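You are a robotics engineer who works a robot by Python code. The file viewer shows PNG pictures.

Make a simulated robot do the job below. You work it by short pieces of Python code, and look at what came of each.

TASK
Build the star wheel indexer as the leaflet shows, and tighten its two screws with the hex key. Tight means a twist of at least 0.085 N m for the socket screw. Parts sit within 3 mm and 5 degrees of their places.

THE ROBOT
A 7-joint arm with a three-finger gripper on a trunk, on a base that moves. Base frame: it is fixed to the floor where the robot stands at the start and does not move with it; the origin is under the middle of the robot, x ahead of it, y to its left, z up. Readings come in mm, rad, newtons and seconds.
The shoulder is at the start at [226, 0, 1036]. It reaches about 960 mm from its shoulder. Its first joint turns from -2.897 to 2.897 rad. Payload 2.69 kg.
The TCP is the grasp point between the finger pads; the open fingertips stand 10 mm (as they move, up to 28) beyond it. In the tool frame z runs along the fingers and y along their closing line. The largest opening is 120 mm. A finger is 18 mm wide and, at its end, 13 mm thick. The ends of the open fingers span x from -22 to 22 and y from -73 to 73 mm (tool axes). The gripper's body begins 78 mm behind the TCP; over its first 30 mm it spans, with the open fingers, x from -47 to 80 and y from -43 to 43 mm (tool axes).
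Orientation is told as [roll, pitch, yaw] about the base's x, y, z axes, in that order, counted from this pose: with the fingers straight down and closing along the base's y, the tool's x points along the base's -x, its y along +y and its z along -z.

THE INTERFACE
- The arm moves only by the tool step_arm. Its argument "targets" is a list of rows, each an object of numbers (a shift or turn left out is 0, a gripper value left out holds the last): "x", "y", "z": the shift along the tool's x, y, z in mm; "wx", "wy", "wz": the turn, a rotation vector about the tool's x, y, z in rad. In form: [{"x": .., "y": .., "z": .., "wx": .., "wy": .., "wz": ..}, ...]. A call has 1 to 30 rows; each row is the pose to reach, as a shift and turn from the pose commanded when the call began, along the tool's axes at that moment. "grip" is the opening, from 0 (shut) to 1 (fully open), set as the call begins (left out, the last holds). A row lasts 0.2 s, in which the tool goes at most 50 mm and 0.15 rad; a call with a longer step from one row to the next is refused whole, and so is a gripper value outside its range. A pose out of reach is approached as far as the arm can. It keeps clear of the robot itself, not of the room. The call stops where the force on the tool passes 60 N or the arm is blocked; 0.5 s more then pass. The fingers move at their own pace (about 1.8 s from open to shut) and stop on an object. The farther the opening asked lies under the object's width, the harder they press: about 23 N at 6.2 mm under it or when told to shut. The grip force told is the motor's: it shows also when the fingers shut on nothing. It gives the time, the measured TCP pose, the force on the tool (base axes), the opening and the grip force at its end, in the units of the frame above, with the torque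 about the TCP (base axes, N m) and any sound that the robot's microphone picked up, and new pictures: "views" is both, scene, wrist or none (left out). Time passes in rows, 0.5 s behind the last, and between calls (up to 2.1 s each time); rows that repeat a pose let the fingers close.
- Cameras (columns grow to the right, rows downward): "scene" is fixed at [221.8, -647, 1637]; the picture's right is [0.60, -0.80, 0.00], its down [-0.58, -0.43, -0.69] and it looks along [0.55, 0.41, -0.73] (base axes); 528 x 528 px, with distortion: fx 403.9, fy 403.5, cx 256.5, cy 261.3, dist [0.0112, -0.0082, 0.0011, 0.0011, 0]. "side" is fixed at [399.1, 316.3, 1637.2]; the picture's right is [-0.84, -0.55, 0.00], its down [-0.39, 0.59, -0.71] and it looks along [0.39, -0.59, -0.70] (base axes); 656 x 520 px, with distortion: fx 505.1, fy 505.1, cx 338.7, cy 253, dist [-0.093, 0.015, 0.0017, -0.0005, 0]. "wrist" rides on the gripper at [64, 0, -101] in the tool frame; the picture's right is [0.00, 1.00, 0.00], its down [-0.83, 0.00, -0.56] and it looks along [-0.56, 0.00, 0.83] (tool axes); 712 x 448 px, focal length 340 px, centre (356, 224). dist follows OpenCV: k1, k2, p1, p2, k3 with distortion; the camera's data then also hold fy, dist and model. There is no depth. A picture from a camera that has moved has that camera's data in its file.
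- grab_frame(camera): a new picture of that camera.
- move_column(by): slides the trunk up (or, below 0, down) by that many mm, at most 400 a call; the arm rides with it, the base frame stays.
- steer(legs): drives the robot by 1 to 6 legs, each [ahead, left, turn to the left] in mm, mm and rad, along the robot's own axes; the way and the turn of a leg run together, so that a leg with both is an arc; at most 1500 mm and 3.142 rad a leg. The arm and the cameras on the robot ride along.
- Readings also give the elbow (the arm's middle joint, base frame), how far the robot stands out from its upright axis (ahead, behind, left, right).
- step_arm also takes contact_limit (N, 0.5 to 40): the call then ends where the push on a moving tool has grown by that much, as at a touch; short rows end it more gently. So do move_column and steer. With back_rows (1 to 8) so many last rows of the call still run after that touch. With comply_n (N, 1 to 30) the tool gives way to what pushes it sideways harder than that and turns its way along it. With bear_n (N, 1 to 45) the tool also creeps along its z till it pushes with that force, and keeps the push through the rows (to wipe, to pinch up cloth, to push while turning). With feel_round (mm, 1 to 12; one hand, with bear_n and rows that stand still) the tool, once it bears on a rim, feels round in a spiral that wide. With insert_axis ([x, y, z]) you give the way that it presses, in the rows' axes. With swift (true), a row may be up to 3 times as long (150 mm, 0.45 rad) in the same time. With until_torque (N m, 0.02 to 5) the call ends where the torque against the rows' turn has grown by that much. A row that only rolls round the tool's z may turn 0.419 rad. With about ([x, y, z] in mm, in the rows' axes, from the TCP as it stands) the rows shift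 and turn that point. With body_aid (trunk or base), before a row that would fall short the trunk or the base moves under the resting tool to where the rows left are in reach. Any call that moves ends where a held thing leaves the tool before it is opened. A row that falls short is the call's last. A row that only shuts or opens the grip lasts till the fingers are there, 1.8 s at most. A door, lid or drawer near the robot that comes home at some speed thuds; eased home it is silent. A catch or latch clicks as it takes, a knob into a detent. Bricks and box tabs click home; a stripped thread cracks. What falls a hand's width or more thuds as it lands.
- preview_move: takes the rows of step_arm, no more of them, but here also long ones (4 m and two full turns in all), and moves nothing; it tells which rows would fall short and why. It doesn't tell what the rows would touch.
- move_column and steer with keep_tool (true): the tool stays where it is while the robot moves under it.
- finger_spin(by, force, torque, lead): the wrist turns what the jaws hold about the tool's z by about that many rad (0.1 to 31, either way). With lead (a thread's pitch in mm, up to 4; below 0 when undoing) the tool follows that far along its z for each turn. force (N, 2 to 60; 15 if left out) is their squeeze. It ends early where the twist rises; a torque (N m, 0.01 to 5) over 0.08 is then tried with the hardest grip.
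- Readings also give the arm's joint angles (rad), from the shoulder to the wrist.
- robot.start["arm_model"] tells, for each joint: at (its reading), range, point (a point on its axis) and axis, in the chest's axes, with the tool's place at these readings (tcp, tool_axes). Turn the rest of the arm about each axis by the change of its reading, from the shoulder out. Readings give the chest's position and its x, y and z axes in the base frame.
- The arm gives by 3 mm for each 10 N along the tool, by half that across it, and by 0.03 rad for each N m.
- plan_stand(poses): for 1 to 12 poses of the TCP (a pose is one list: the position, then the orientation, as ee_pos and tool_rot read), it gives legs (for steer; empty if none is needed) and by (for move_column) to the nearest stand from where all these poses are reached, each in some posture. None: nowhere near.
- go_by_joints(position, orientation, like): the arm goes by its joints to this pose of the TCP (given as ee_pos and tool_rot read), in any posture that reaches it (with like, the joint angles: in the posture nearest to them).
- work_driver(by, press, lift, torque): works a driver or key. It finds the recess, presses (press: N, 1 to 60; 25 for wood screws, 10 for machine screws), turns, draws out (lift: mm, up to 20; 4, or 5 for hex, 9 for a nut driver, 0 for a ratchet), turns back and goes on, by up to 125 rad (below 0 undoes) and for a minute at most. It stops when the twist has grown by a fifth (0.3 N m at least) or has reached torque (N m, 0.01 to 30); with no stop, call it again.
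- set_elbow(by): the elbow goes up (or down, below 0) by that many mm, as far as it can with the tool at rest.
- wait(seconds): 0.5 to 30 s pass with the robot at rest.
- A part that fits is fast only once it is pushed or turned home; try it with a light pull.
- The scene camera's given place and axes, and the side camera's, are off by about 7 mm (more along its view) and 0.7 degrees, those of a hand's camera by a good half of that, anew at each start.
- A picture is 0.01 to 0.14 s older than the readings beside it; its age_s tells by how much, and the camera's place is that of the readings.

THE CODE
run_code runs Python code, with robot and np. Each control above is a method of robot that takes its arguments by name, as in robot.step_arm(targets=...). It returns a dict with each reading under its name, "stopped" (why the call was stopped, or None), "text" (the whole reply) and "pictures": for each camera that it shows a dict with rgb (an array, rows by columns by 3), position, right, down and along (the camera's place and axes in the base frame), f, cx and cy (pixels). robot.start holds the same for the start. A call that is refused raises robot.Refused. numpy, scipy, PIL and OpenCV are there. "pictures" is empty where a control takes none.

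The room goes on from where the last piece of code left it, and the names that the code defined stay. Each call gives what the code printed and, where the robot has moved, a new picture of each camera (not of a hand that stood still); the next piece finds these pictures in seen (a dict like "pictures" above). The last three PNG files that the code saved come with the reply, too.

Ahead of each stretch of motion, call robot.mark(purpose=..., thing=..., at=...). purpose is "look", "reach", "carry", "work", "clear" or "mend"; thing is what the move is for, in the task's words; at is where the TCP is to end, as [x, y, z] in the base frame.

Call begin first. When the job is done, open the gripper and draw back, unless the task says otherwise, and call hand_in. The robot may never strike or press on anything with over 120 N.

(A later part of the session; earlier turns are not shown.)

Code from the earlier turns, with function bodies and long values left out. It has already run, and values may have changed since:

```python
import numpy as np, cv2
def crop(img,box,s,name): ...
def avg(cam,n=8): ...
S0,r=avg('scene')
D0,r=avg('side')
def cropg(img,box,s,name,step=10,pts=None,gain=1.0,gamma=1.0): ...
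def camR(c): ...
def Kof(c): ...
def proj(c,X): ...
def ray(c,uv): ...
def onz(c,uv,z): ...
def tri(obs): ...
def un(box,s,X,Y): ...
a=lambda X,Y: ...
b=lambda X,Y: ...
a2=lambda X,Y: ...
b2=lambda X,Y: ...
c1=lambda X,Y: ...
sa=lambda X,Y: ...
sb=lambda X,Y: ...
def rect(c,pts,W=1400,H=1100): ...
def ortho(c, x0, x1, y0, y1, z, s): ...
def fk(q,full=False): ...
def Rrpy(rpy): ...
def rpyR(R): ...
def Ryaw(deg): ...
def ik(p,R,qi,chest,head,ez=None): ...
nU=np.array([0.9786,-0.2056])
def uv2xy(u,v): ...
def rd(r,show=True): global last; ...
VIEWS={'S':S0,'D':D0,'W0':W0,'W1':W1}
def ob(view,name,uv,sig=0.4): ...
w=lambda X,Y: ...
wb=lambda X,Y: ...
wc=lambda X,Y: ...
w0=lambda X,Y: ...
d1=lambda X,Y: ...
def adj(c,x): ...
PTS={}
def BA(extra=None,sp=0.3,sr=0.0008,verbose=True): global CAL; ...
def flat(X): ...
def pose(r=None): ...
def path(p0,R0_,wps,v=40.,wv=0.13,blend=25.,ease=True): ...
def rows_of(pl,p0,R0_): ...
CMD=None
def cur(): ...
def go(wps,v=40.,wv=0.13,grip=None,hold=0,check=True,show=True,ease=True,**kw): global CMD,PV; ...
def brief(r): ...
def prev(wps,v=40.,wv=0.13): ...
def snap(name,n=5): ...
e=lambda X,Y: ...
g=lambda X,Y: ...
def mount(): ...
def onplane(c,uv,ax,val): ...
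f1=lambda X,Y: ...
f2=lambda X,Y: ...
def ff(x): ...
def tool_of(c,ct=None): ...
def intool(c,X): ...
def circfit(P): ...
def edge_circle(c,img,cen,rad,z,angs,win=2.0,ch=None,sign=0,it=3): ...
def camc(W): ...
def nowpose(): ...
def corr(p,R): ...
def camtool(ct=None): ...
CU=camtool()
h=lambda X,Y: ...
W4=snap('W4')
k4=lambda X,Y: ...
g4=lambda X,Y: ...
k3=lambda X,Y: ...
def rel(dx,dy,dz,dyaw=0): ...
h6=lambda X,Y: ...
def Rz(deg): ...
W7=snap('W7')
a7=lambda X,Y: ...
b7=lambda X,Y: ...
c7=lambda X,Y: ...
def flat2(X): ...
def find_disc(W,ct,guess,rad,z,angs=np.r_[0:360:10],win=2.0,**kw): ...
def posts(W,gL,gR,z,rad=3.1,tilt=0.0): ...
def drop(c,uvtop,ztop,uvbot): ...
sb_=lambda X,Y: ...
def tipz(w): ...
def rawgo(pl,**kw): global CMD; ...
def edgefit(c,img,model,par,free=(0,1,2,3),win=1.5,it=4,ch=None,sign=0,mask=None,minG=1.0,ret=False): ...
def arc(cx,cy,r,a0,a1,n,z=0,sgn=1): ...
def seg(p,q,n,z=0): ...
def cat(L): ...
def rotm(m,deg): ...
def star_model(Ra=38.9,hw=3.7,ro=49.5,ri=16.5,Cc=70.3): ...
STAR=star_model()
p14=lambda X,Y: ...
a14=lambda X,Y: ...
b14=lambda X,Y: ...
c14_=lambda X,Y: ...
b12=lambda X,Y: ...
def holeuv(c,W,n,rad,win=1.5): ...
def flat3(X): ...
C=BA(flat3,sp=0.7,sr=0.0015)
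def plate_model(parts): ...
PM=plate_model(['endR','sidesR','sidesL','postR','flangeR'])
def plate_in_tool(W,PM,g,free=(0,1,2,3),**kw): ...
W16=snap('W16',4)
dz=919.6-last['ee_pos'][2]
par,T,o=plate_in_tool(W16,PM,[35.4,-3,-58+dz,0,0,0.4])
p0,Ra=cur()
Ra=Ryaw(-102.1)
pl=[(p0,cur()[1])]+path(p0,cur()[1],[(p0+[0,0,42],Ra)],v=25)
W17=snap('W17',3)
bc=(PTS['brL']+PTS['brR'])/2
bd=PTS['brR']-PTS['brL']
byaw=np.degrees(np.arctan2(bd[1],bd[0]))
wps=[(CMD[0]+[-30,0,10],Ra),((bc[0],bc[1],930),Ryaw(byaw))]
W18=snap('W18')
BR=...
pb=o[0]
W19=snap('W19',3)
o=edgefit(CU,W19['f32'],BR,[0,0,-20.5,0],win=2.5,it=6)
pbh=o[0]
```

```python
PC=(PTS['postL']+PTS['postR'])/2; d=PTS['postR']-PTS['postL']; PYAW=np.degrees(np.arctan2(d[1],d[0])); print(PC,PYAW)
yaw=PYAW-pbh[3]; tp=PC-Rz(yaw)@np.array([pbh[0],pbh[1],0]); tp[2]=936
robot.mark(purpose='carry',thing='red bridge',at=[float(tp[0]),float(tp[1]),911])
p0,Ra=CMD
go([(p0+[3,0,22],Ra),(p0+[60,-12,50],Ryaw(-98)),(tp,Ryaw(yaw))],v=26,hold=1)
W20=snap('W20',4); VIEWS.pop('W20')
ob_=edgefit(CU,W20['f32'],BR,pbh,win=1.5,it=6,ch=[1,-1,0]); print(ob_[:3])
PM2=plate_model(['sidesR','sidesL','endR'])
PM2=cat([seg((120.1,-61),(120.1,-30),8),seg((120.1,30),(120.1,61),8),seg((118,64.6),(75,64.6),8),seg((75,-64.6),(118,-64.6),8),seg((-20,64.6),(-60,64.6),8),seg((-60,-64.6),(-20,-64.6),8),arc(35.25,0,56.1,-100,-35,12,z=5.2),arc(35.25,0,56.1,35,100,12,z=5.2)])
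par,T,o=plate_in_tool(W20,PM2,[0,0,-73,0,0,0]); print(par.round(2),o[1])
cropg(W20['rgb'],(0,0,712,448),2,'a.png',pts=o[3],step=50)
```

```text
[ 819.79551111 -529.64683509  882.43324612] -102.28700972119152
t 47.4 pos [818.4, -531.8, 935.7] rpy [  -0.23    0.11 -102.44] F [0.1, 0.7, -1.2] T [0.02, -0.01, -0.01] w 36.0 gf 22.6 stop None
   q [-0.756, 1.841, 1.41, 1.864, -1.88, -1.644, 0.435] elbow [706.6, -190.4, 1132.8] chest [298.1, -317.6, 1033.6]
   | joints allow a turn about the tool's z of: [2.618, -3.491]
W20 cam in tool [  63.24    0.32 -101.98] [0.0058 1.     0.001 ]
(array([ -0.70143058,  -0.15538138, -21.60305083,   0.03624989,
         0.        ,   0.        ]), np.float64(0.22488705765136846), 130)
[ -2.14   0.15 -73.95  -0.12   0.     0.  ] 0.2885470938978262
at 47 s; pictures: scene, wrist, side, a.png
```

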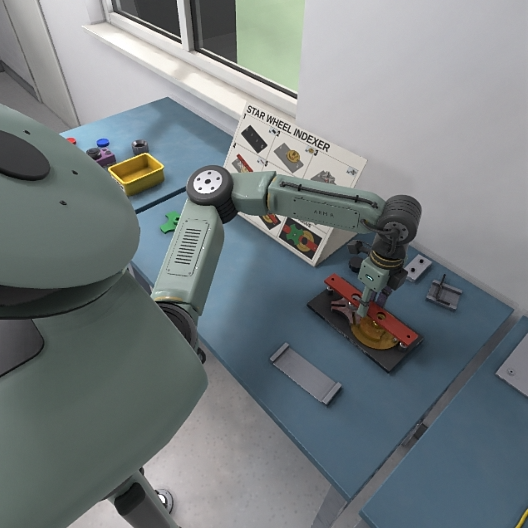

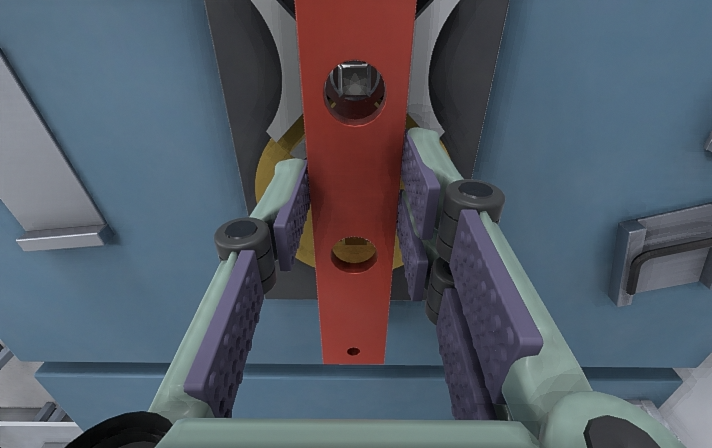

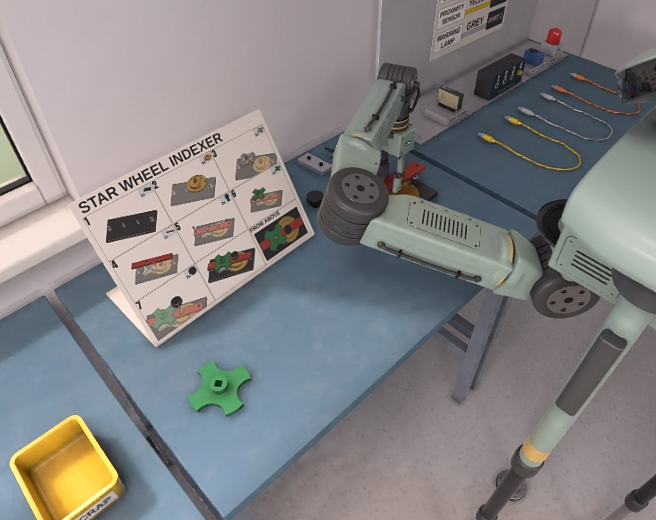

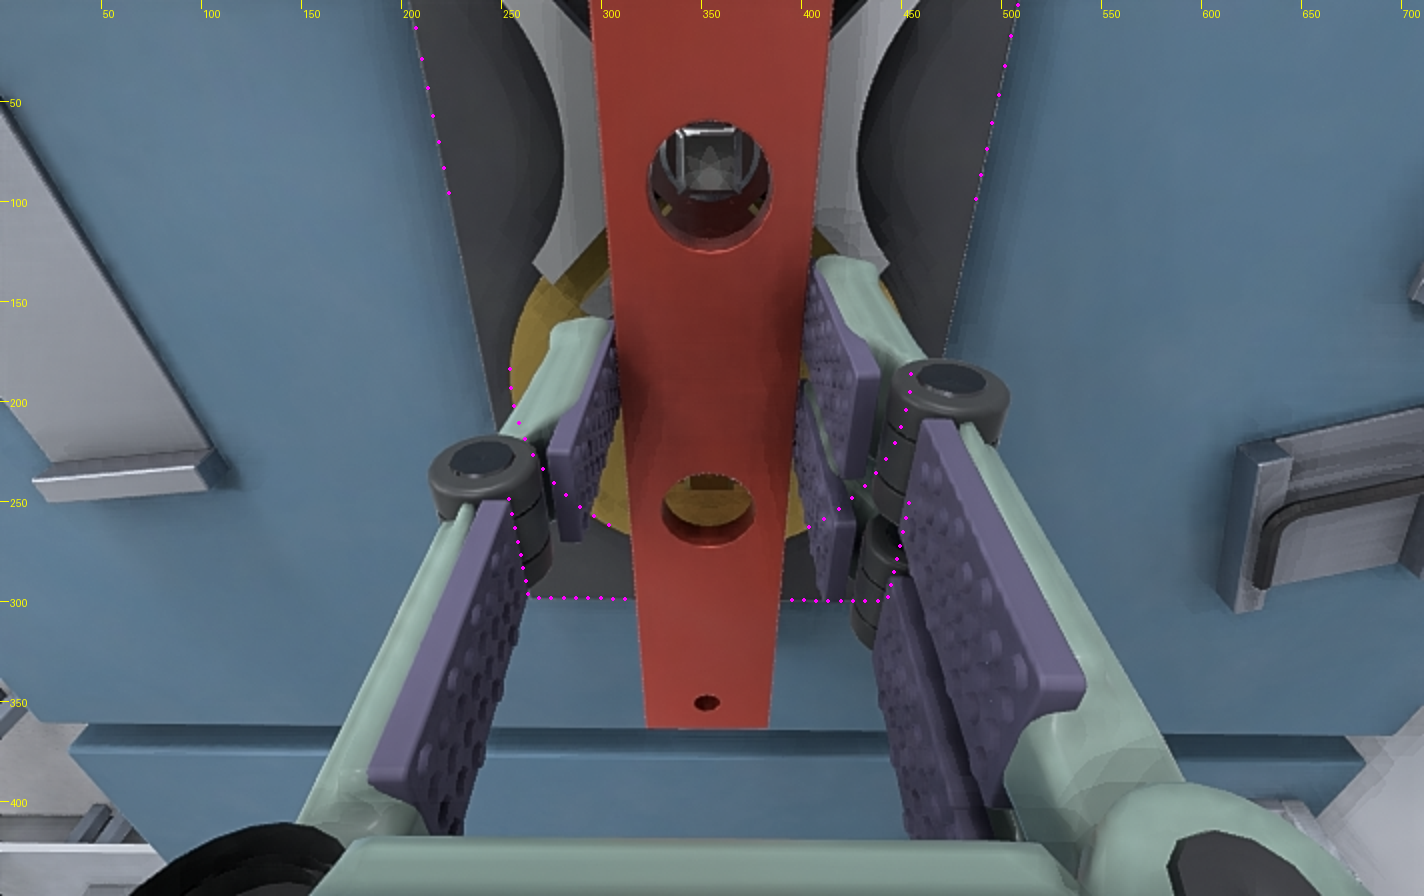

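```python
def shift(m,d): return m[0]+np.array(d,float),m[1]
sq=cat([seg((-4.6,-3.5),(-4.6,3.5),4),seg((4.7,-3.5),(4.7,3.5),4)])
starvis=cat([arc(0,70.3,38.9,270-35,270+35,14,sgn=-1),arc(0,-70.3,38.9,90-35,90+35,14,sgn=-1)])
PM3=cat([seg((120.1,-61),(120.1,-30),8),seg((120.1,30),(120.1,38),3),seg((20,64.6),(-60,64.6),10),seg((-60,-64.6),(20,-64.6),10),arc(35.25,0,56.1,-150,-95,12,z=5.2),shift(starvis,(-35.25,0,16.4))])
for fr in ((0,1,2,3),(0,1,2,3,4,5)):
    par,T,o=plate_in_tool(W20,PM3,[-2,0,-74,0,0,0],free=fr); print(par.round(2),o[1],T((0,0,25)).round(2))
cropg(W20['rgb'],(190,0,520,320),4,'a.png',pts=o[3],step=20,gamma=0.8)
print(onz(CU,(354,80),-74+37))
```

```text
[-2.400e+00 -1.000e-02 -7.408e+01  4.300e-01  0.000e+00  0.000e+00] 0.34175988417951536 [-2.400e+00 -1.000e-02 -4.908e+01]
[-2.370e+00  9.000e-02 -7.394e+01  4.800e-01  5.100e-01 -5.000e-02] 0.210839120910377 [ -2.39  -0.14 -48.94]
[-37.35167432  -0.44006464 -37.        ]
at 47 s; pictures: a.png
```

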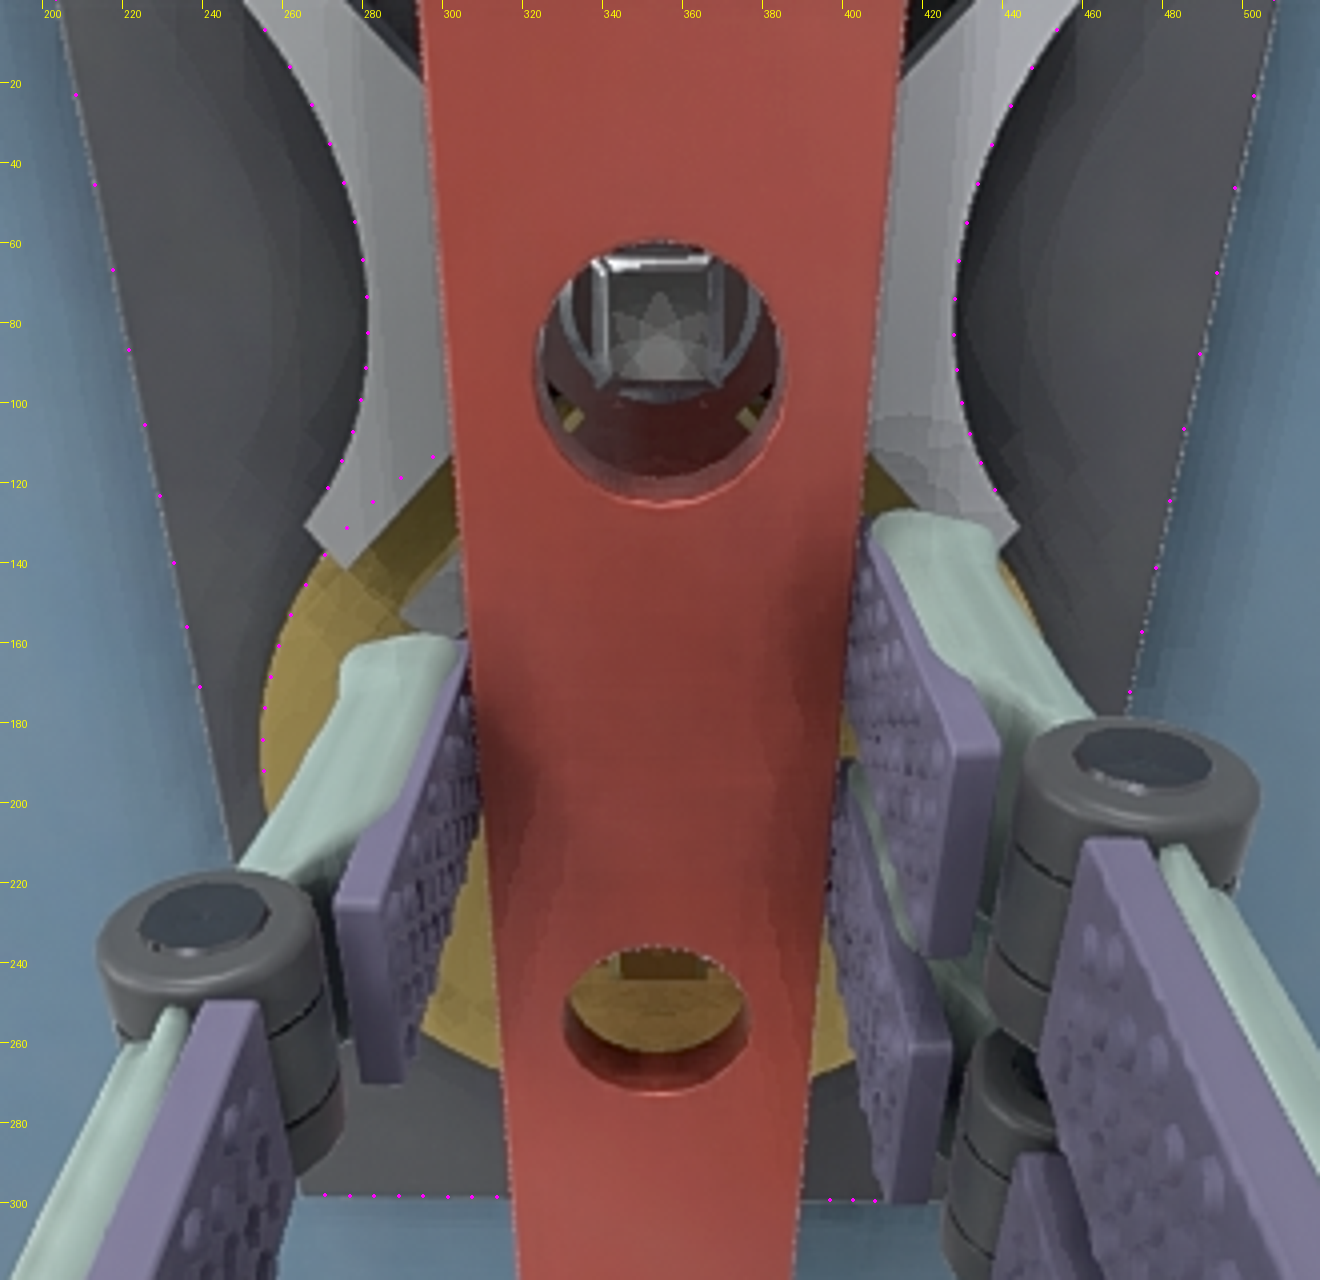

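```python
go([rel(-1.1,0,-4,0.3),rel(-1.1,0,-24,0.3)],v=5,contact_limit=6)
W21=snap('W21',4); VIEWS.pop('W21')
ob_=edgefit(CU,W21['f32'],BR,pbh,win=1.5,it=6,ch=[1,-1,0]); print(ob_[:3])
dz=935.7-last['ee_pos'][2]
PM3=cat([seg((120.1,-61),(120.1,-25),8),seg((120.1,25),(120.1,40),4),seg((10,64.6),(-60,64.6),10),seg((-60,-64.6),(10,-64.6),10),arc(35.25,0,56.1,-125,-100,6,z=5.2),shift(starvis,(-35.25,0,16.4))])
for fr in ((0,1,2,3),(0,1,2,3,4,5)):
    par,T,o=plate_in_tool(W21,PM3,[-0.7,0,-74+dz,0,0,0],free=fr); print(par.round(2),o[1],T((0,0,25)).round(2),T((105,0,20)).round(2),T((-105,0,20)).round(2))
cropg(W21['rgb'],(170,0,540,400),3.3,'a.png',pts=o[3],step=20,gamma=0.8)
```

```text
t 49.1 pos [818.9, -529.2, 912.0] rpy [  -0.23    0.11 -102.44] F [0.6, -0.6, -2.5] T [-0.04, 0.01, 0.01] w 36.0 gf 22.8 stop None
   q [-0.763, 1.806, 1.442, 1.888, -1.838, -1.62, 0.428] elbow [710.9, -186.8, 1118.9] chest [298.1, -317.6, 1033.6]
   | joints allow a turn about the tool's z of: [2.618, -3.491]
W21 cam in tool [  63.01    0.68 -101.28] [ 0.0026  1.     -0.0018]
(array([-9.00684406e-01, -1.53367214e-01, -2.12557246e+01,  2.01859175e-02,
        0.00000000e+00,  0.00000000e+00]), np.float64(0.34887625922811155), 124)
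[ -0.35  -0.13 -50.76   0.37   0.     0.  ] 0.2523335756984787 [ -0.35  -0.13 -25.76] [104.65   0.55 -30.76] [-105.34   -0.81  -30.76]
[ -0.37  -0.06 -50.62   0.4    0.6   -0.1 ] 0.2532331605401396 [ -0.41  -0.32 -25.62] [104.6    0.46 -30.42] [-105.4    -1.    -30.81]
at 49 s; pictures: scene, wrist, side, a.png
```

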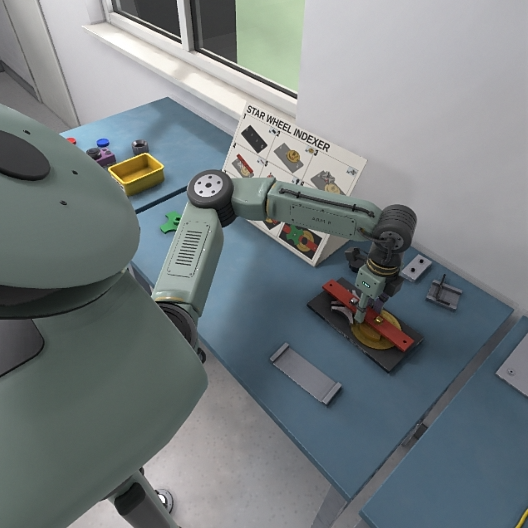

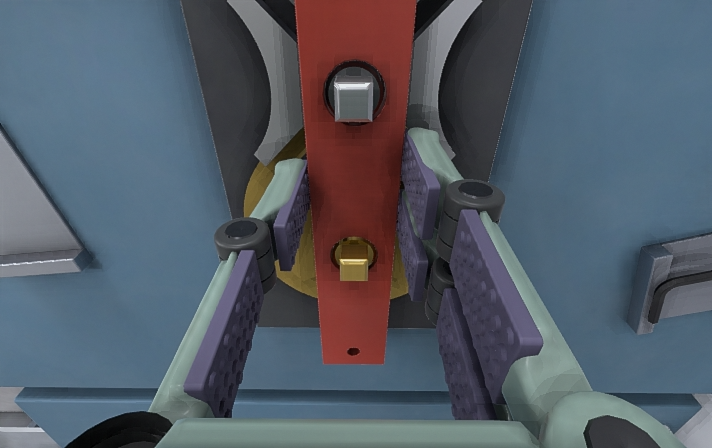

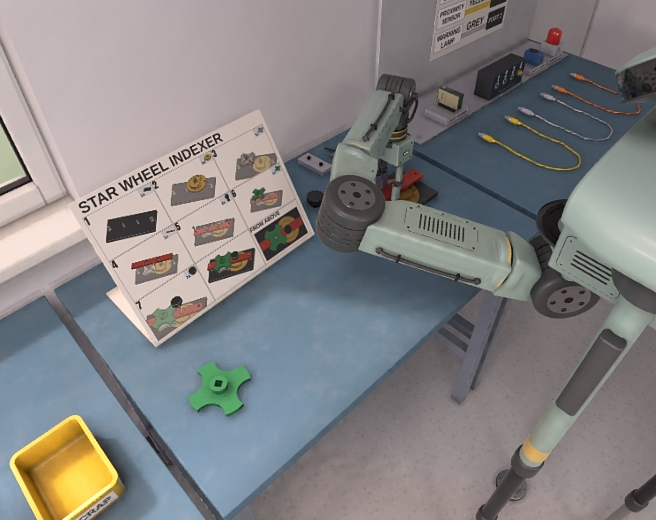

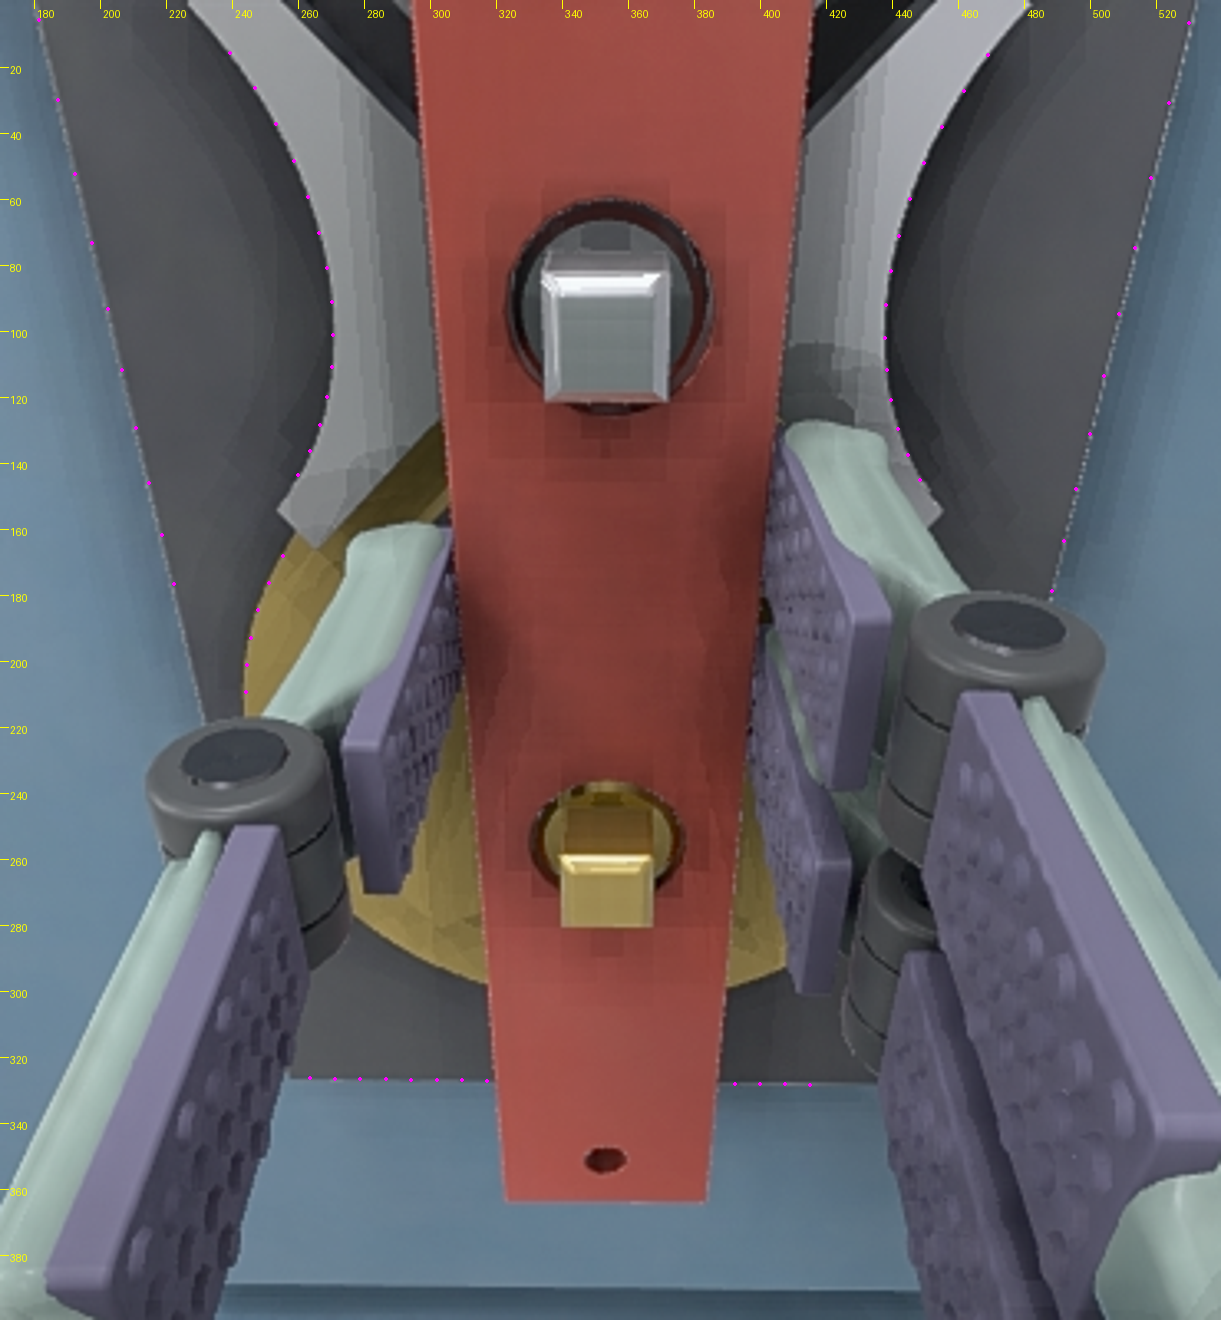

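```python
go([rel(0.2,0,-0.5,0.33),rel(0.2,0,-3.3,0.33)],v=1.5,hold=1)
W22=snap('W22',4); VIEWS.pop('W22')
ob_=edgefit(CU,W22['f32'],BR,pbh,win=1.5,it=6,ch=[1,-1,0]); print(ob_[:3])
for fr in ((0,1,2,3),(0,1,2,3,4,5)):
    par,T,o=plate_in_tool(W22,PM3,[-0.7,0,-48.7,0,0.4,0],free=fr); print(par.round(2),o[1],T((0,0,25)).round(2),T((105.1,0,20)).round(2),T((-105.1,0,20)).round(2))
cropg(W22['rgb'],(170,0,540,400),3.3,'a.png',pts=o[3],step=20,gamma=0.8)
```

```text
t 50.2 pos [819.2, -529.9, 910.9] rpy [-6.0000e-02  1.7000e-01 -1.0187e+02] F [0.7, 0.4, 2.8] T [-0.04, -0.01, -0.01] w 36.0 gf 22.8 stop None
   q [-0.764, 1.808, 1.454, 1.892, -1.834, -1.606, 0.421] elbow [710.9, -187.5, 1122.5] chest [297.1, -316.0, 1035.7]
   | joints allow a turn about the tool's z of: [2.618, -3.491]
W22 cam in tool [  64.09    1.   -100.21] [8.0e-04 1.0e+00 1.4e-03]
(array([-9.24697153e-01, -1.38913745e-01, -2.11863960e+01,  8.15505928e-03,
        0.00000000e+00,  0.00000000e+00]), np.float64(0.350943393283801), 125)
[-2.900e-01 -2.900e-01 -4.861e+01 -4.000e-02  4.000e-01  0.000e+00] 0.24403679076726165 [ -0.29  -0.47 -23.61] [104.81  -0.51 -28.61] [-105.39   -0.36  -28.61]
[-2.900e-01 -2.800e-01 -4.861e+01 -3.000e-02  5.700e-01 -7.000e-02] 0.23081996845333425 [ -0.32  -0.53 -23.61] [104.79  -0.53 -28.47] [-105.41   -0.42  -28.75]
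at 50 s; pictures: scene, wrist, side, a.png
```

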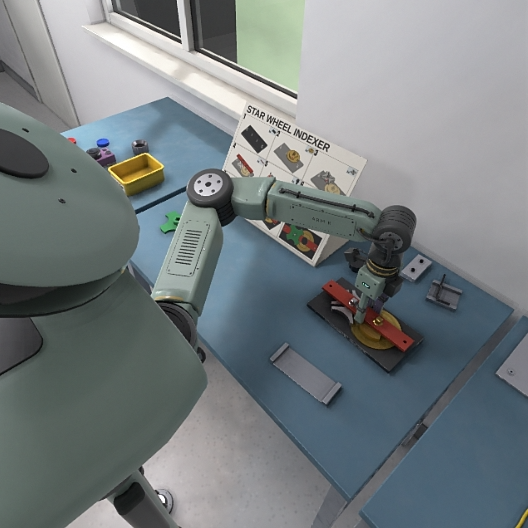

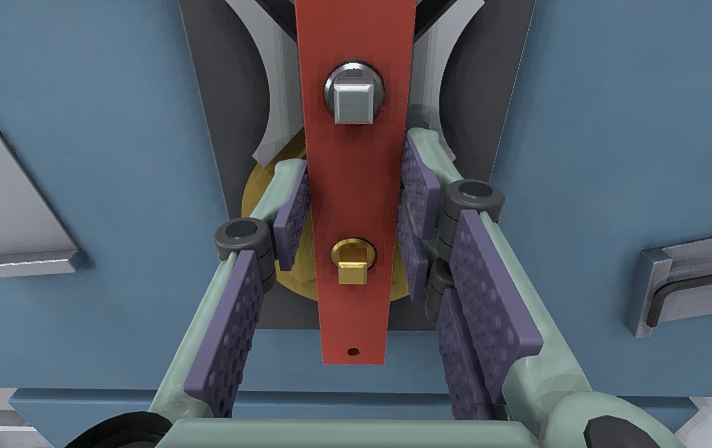

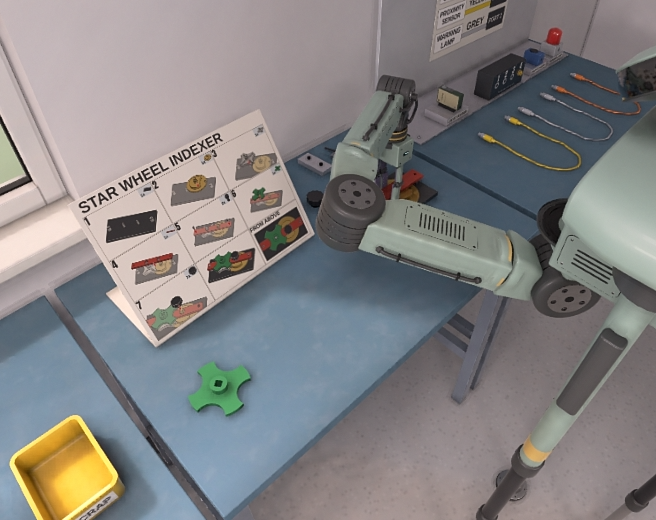

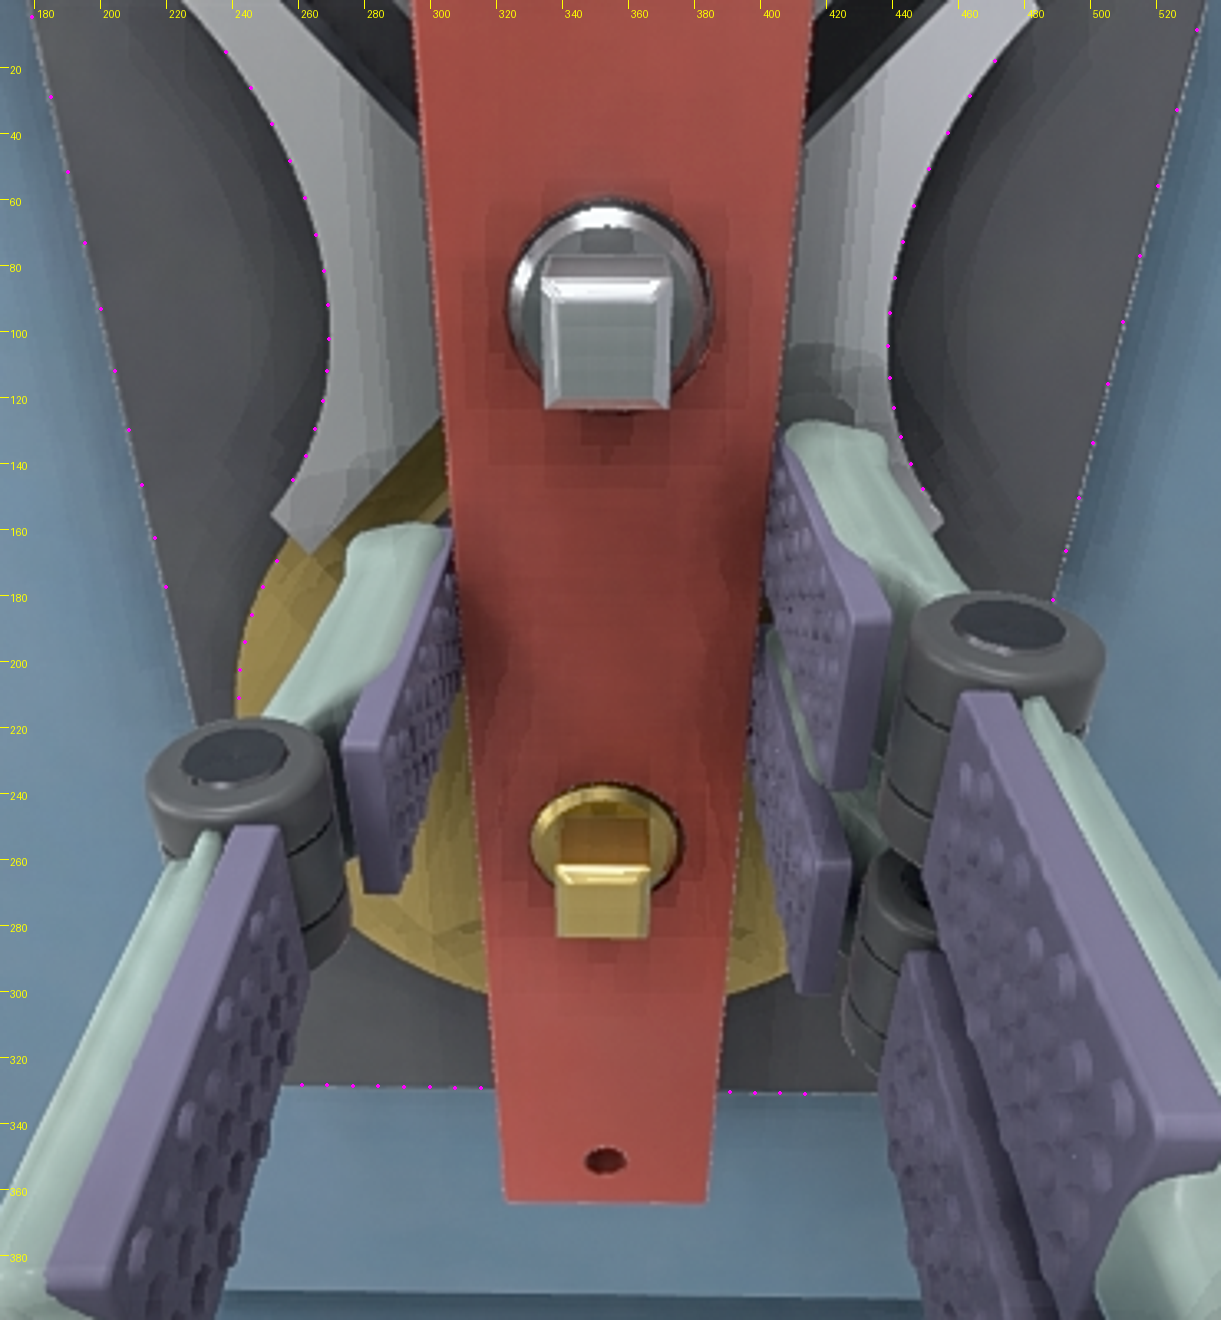

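```python
p0,Ra=cur()
robot.mark(purpose='clear',thing='red bridge',at=[float(p0[0]),float(p0[1]),955])
rawgo([(p0+[0,0,0.8],Ra),(p0+[0,0,0.8],Ra)]+path(p0+[0,0,0.8],Ra,[(p0+[0,0,45],Ra)],v=25),grip=48/120)
W23=snap('W23',4); VIEWS.pop('W23')
cropg(W23['rgb'],(200,0,510,330),4,'a.png',step=20,gamma=0.8)
cropg(W7['rgb'],(385,372,425,420),22,'b.png',gamma=0.5,step=5)
for c,W,n in ((C['W7'],W7,'scrN'),(C['W4'],W4,'scrN')):
    d=(PTS[n]-c['position'])@c['along']; print('mm/px',d/339.6)
# table back edge and wall
for uv in ((300,364.5),(130,363.5)): X=onz(C['W1'],uv,849.8); print('back edge',X.round(1),(X[:2]@nU-588.8).round(1))
print([ (n,(PTS[n][:2]@nU-588.8).round(1)) for n in('scrF','scrN','keyTip','blk1')])
cropg(S0['rgb'],(260,0,528,330),3.5,'c.png',step=20)
```

```text
t 52.0 pos [819.6, -529.9, 954.2] rpy [-6.0000e-02  1.7000e-01 -1.0199e+02] F [-0.3, 0.0, 0.4] T [-0.02, -0.01, -0.01] w 48.1 gf 0.1 stop None
   q [-0.757, 1.861, 1.386, 1.843, -1.902, -1.667, 0.438] elbow [708.0, -189.9, 1142.8] chest [297.3, -316.1, 1035.5]
   | joints allow a turn about the tool's z of: [2.618, -3.491]
W23 cam in tool [  62.86    1.34 -100.61] [ 2.8e-03  1.0e+00 -9.0e-04]
mm/px 0.8458741025492285
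mm/px 0.8589369001529213
back edge [1150.3 -468.2  849.8] 633.2
back edge [1088.4 -761.1  849.8] 632.8
[('scrF', np.float64(583.5)), ('scrN', np.float64(539.9)), ('keyTip', np.float64(590.6)), ('blk1', np.float64(605.5))]
at 52 s; pictures: scene, wrist, side, a.png, b.png, c.png
```

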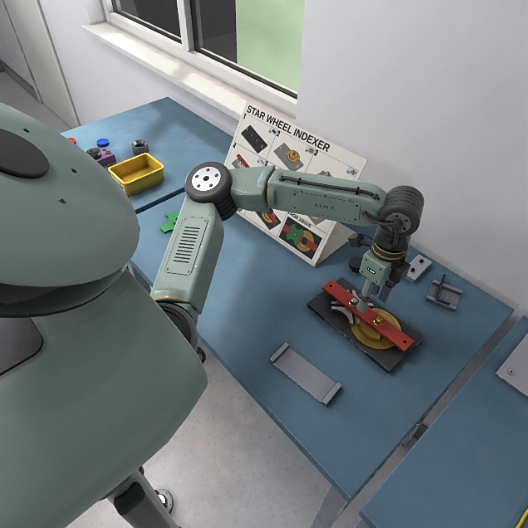

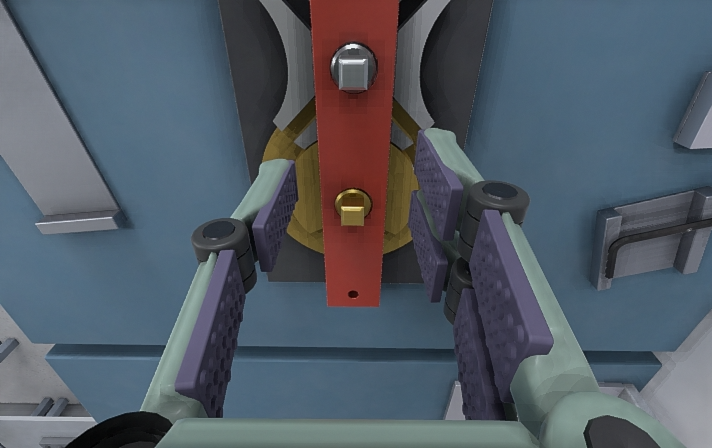

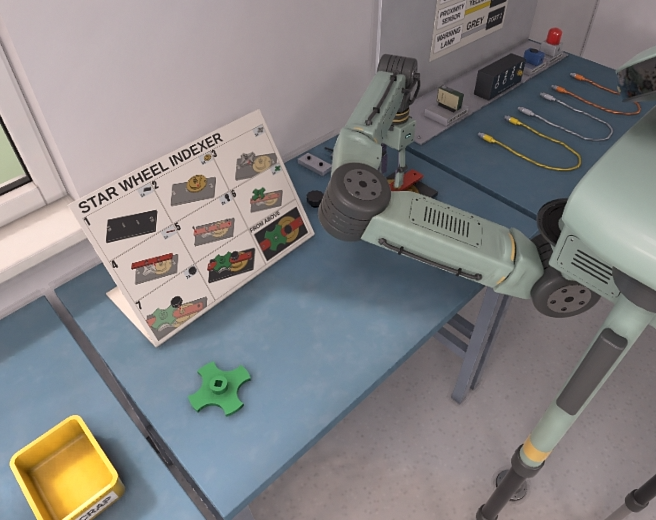

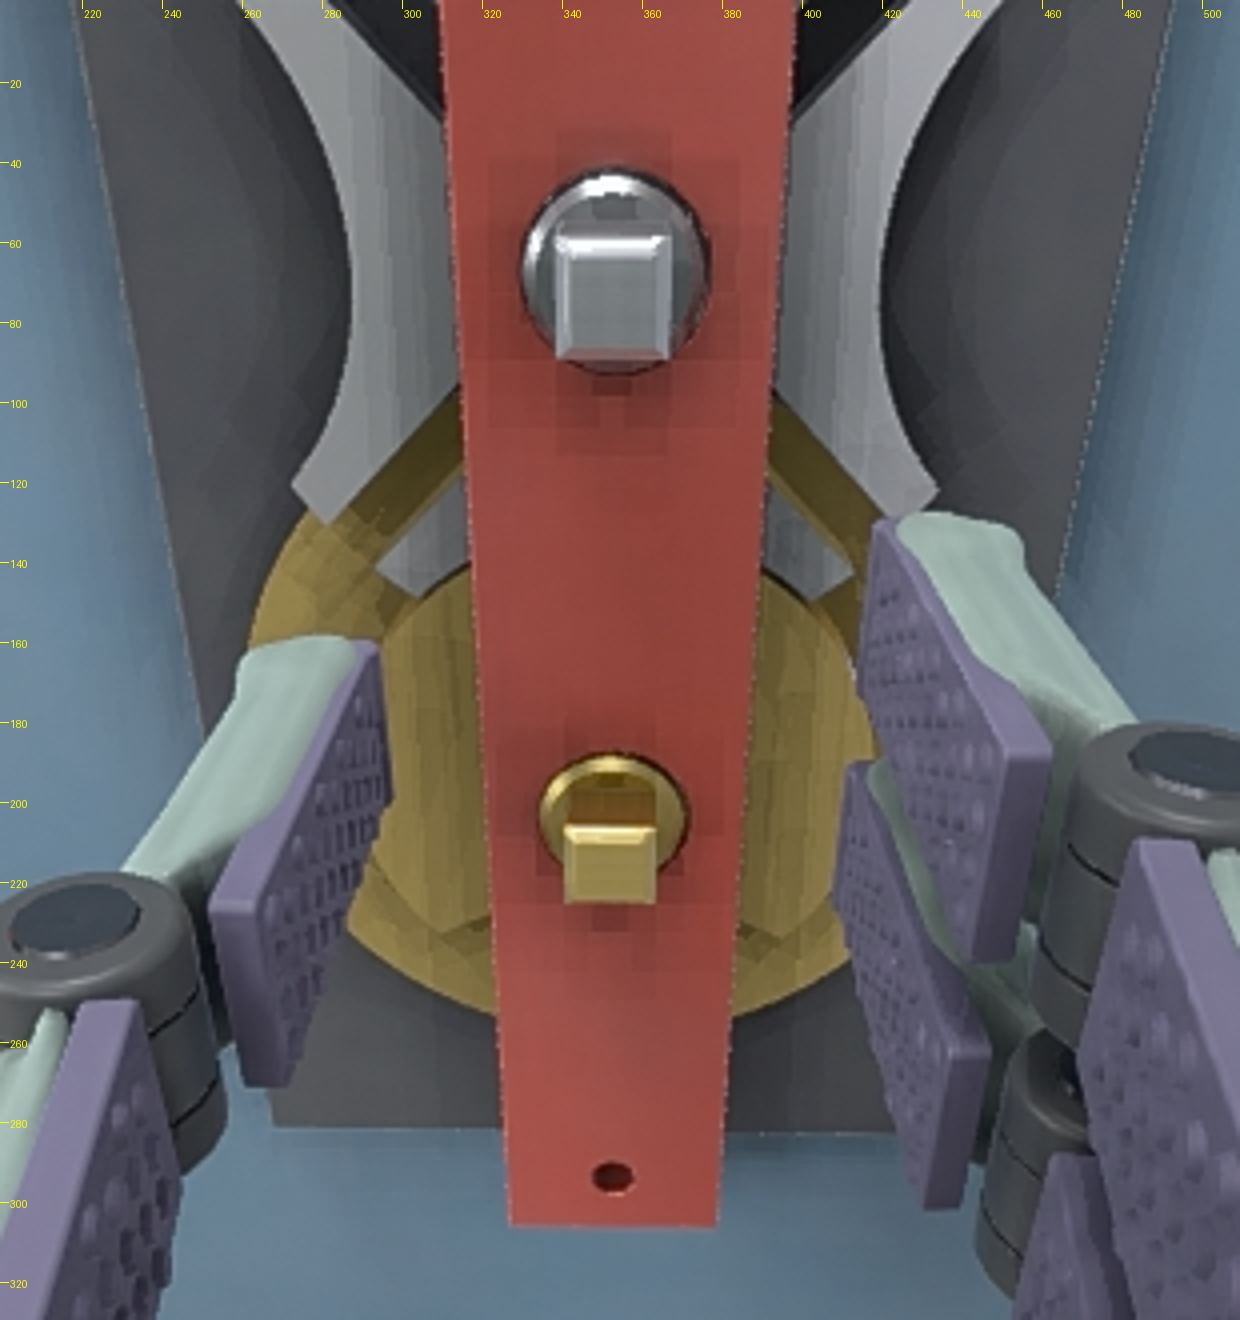

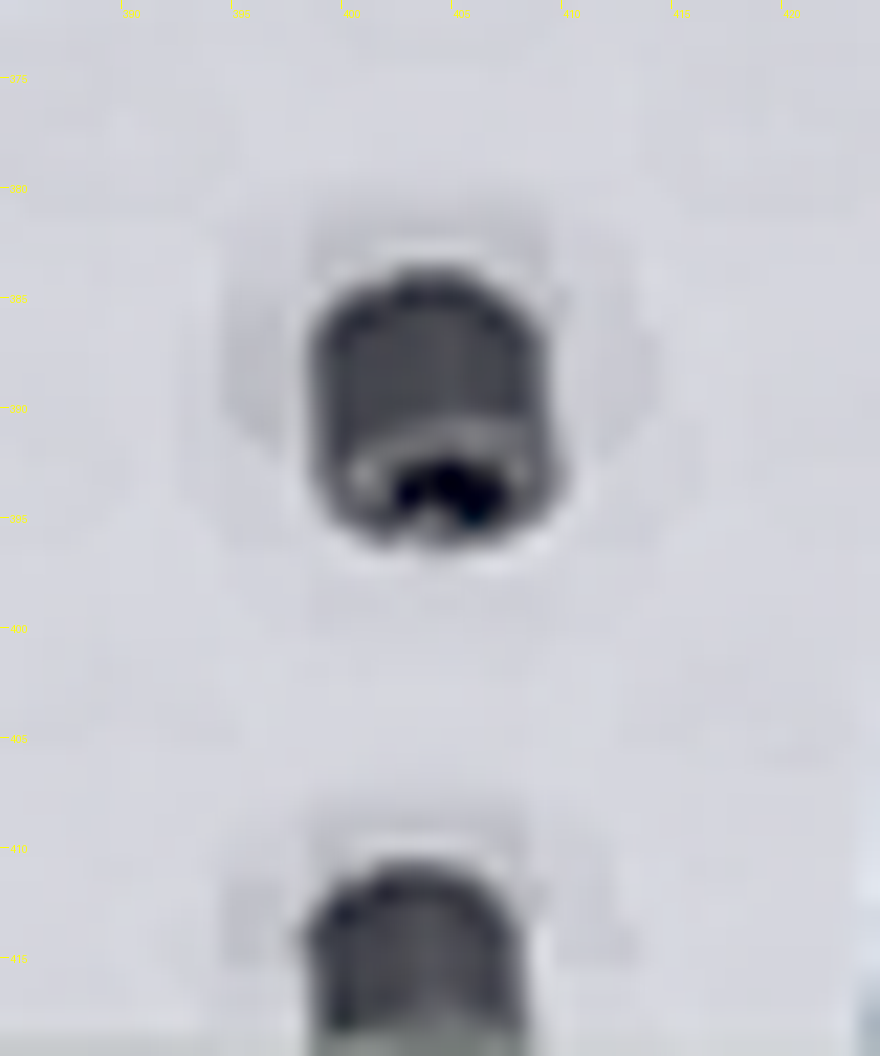

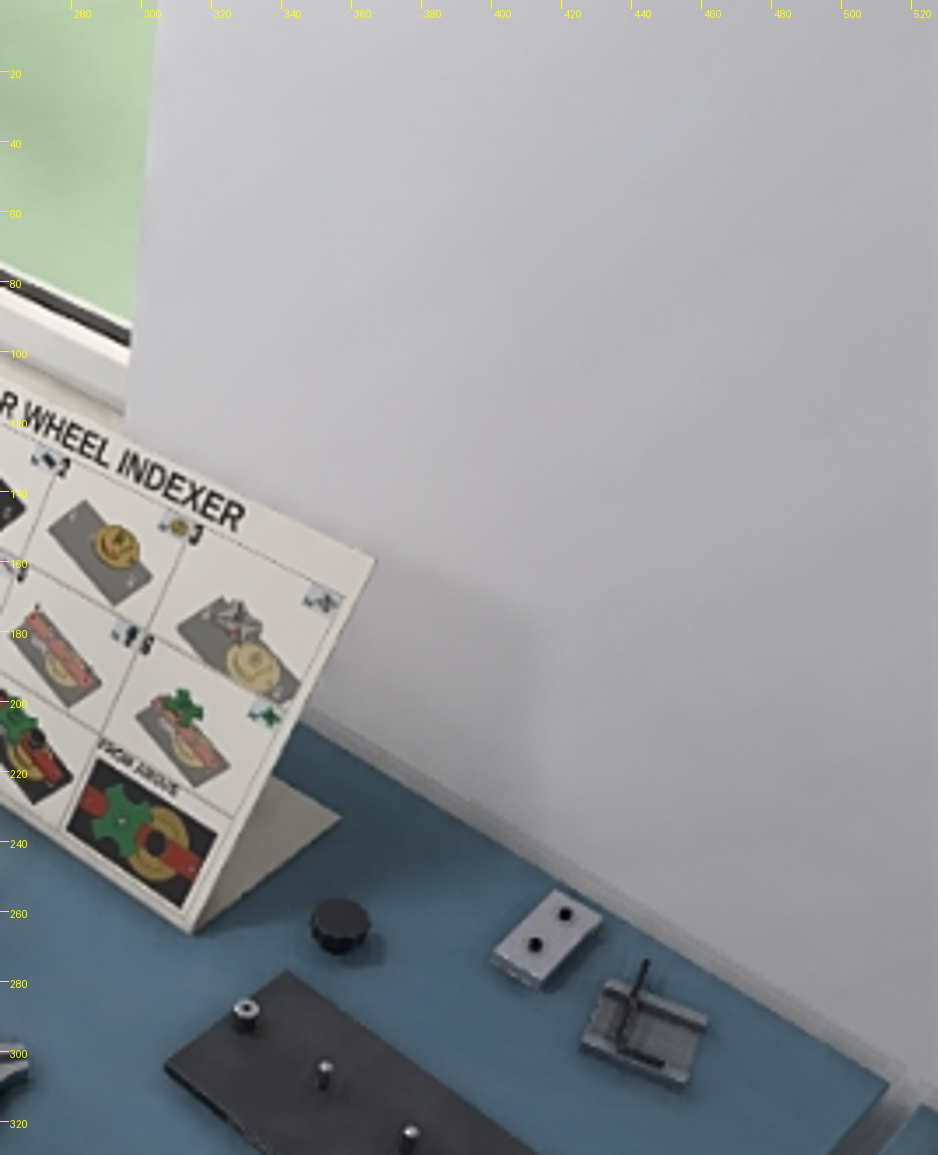

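```python
cropg(D0['rgb'],(0,0,200,330),3.5,'a.png',step=20)
cropg(D0['rgb'],(290,0,470,170),6,'b.png',step=20,gain=1.4)
cropg(S0['rgb'],(60,0,320,140),4.5,'c.png',step=20)
```

```text
at 52 s; pictures: a.png, b.png, c.png
```

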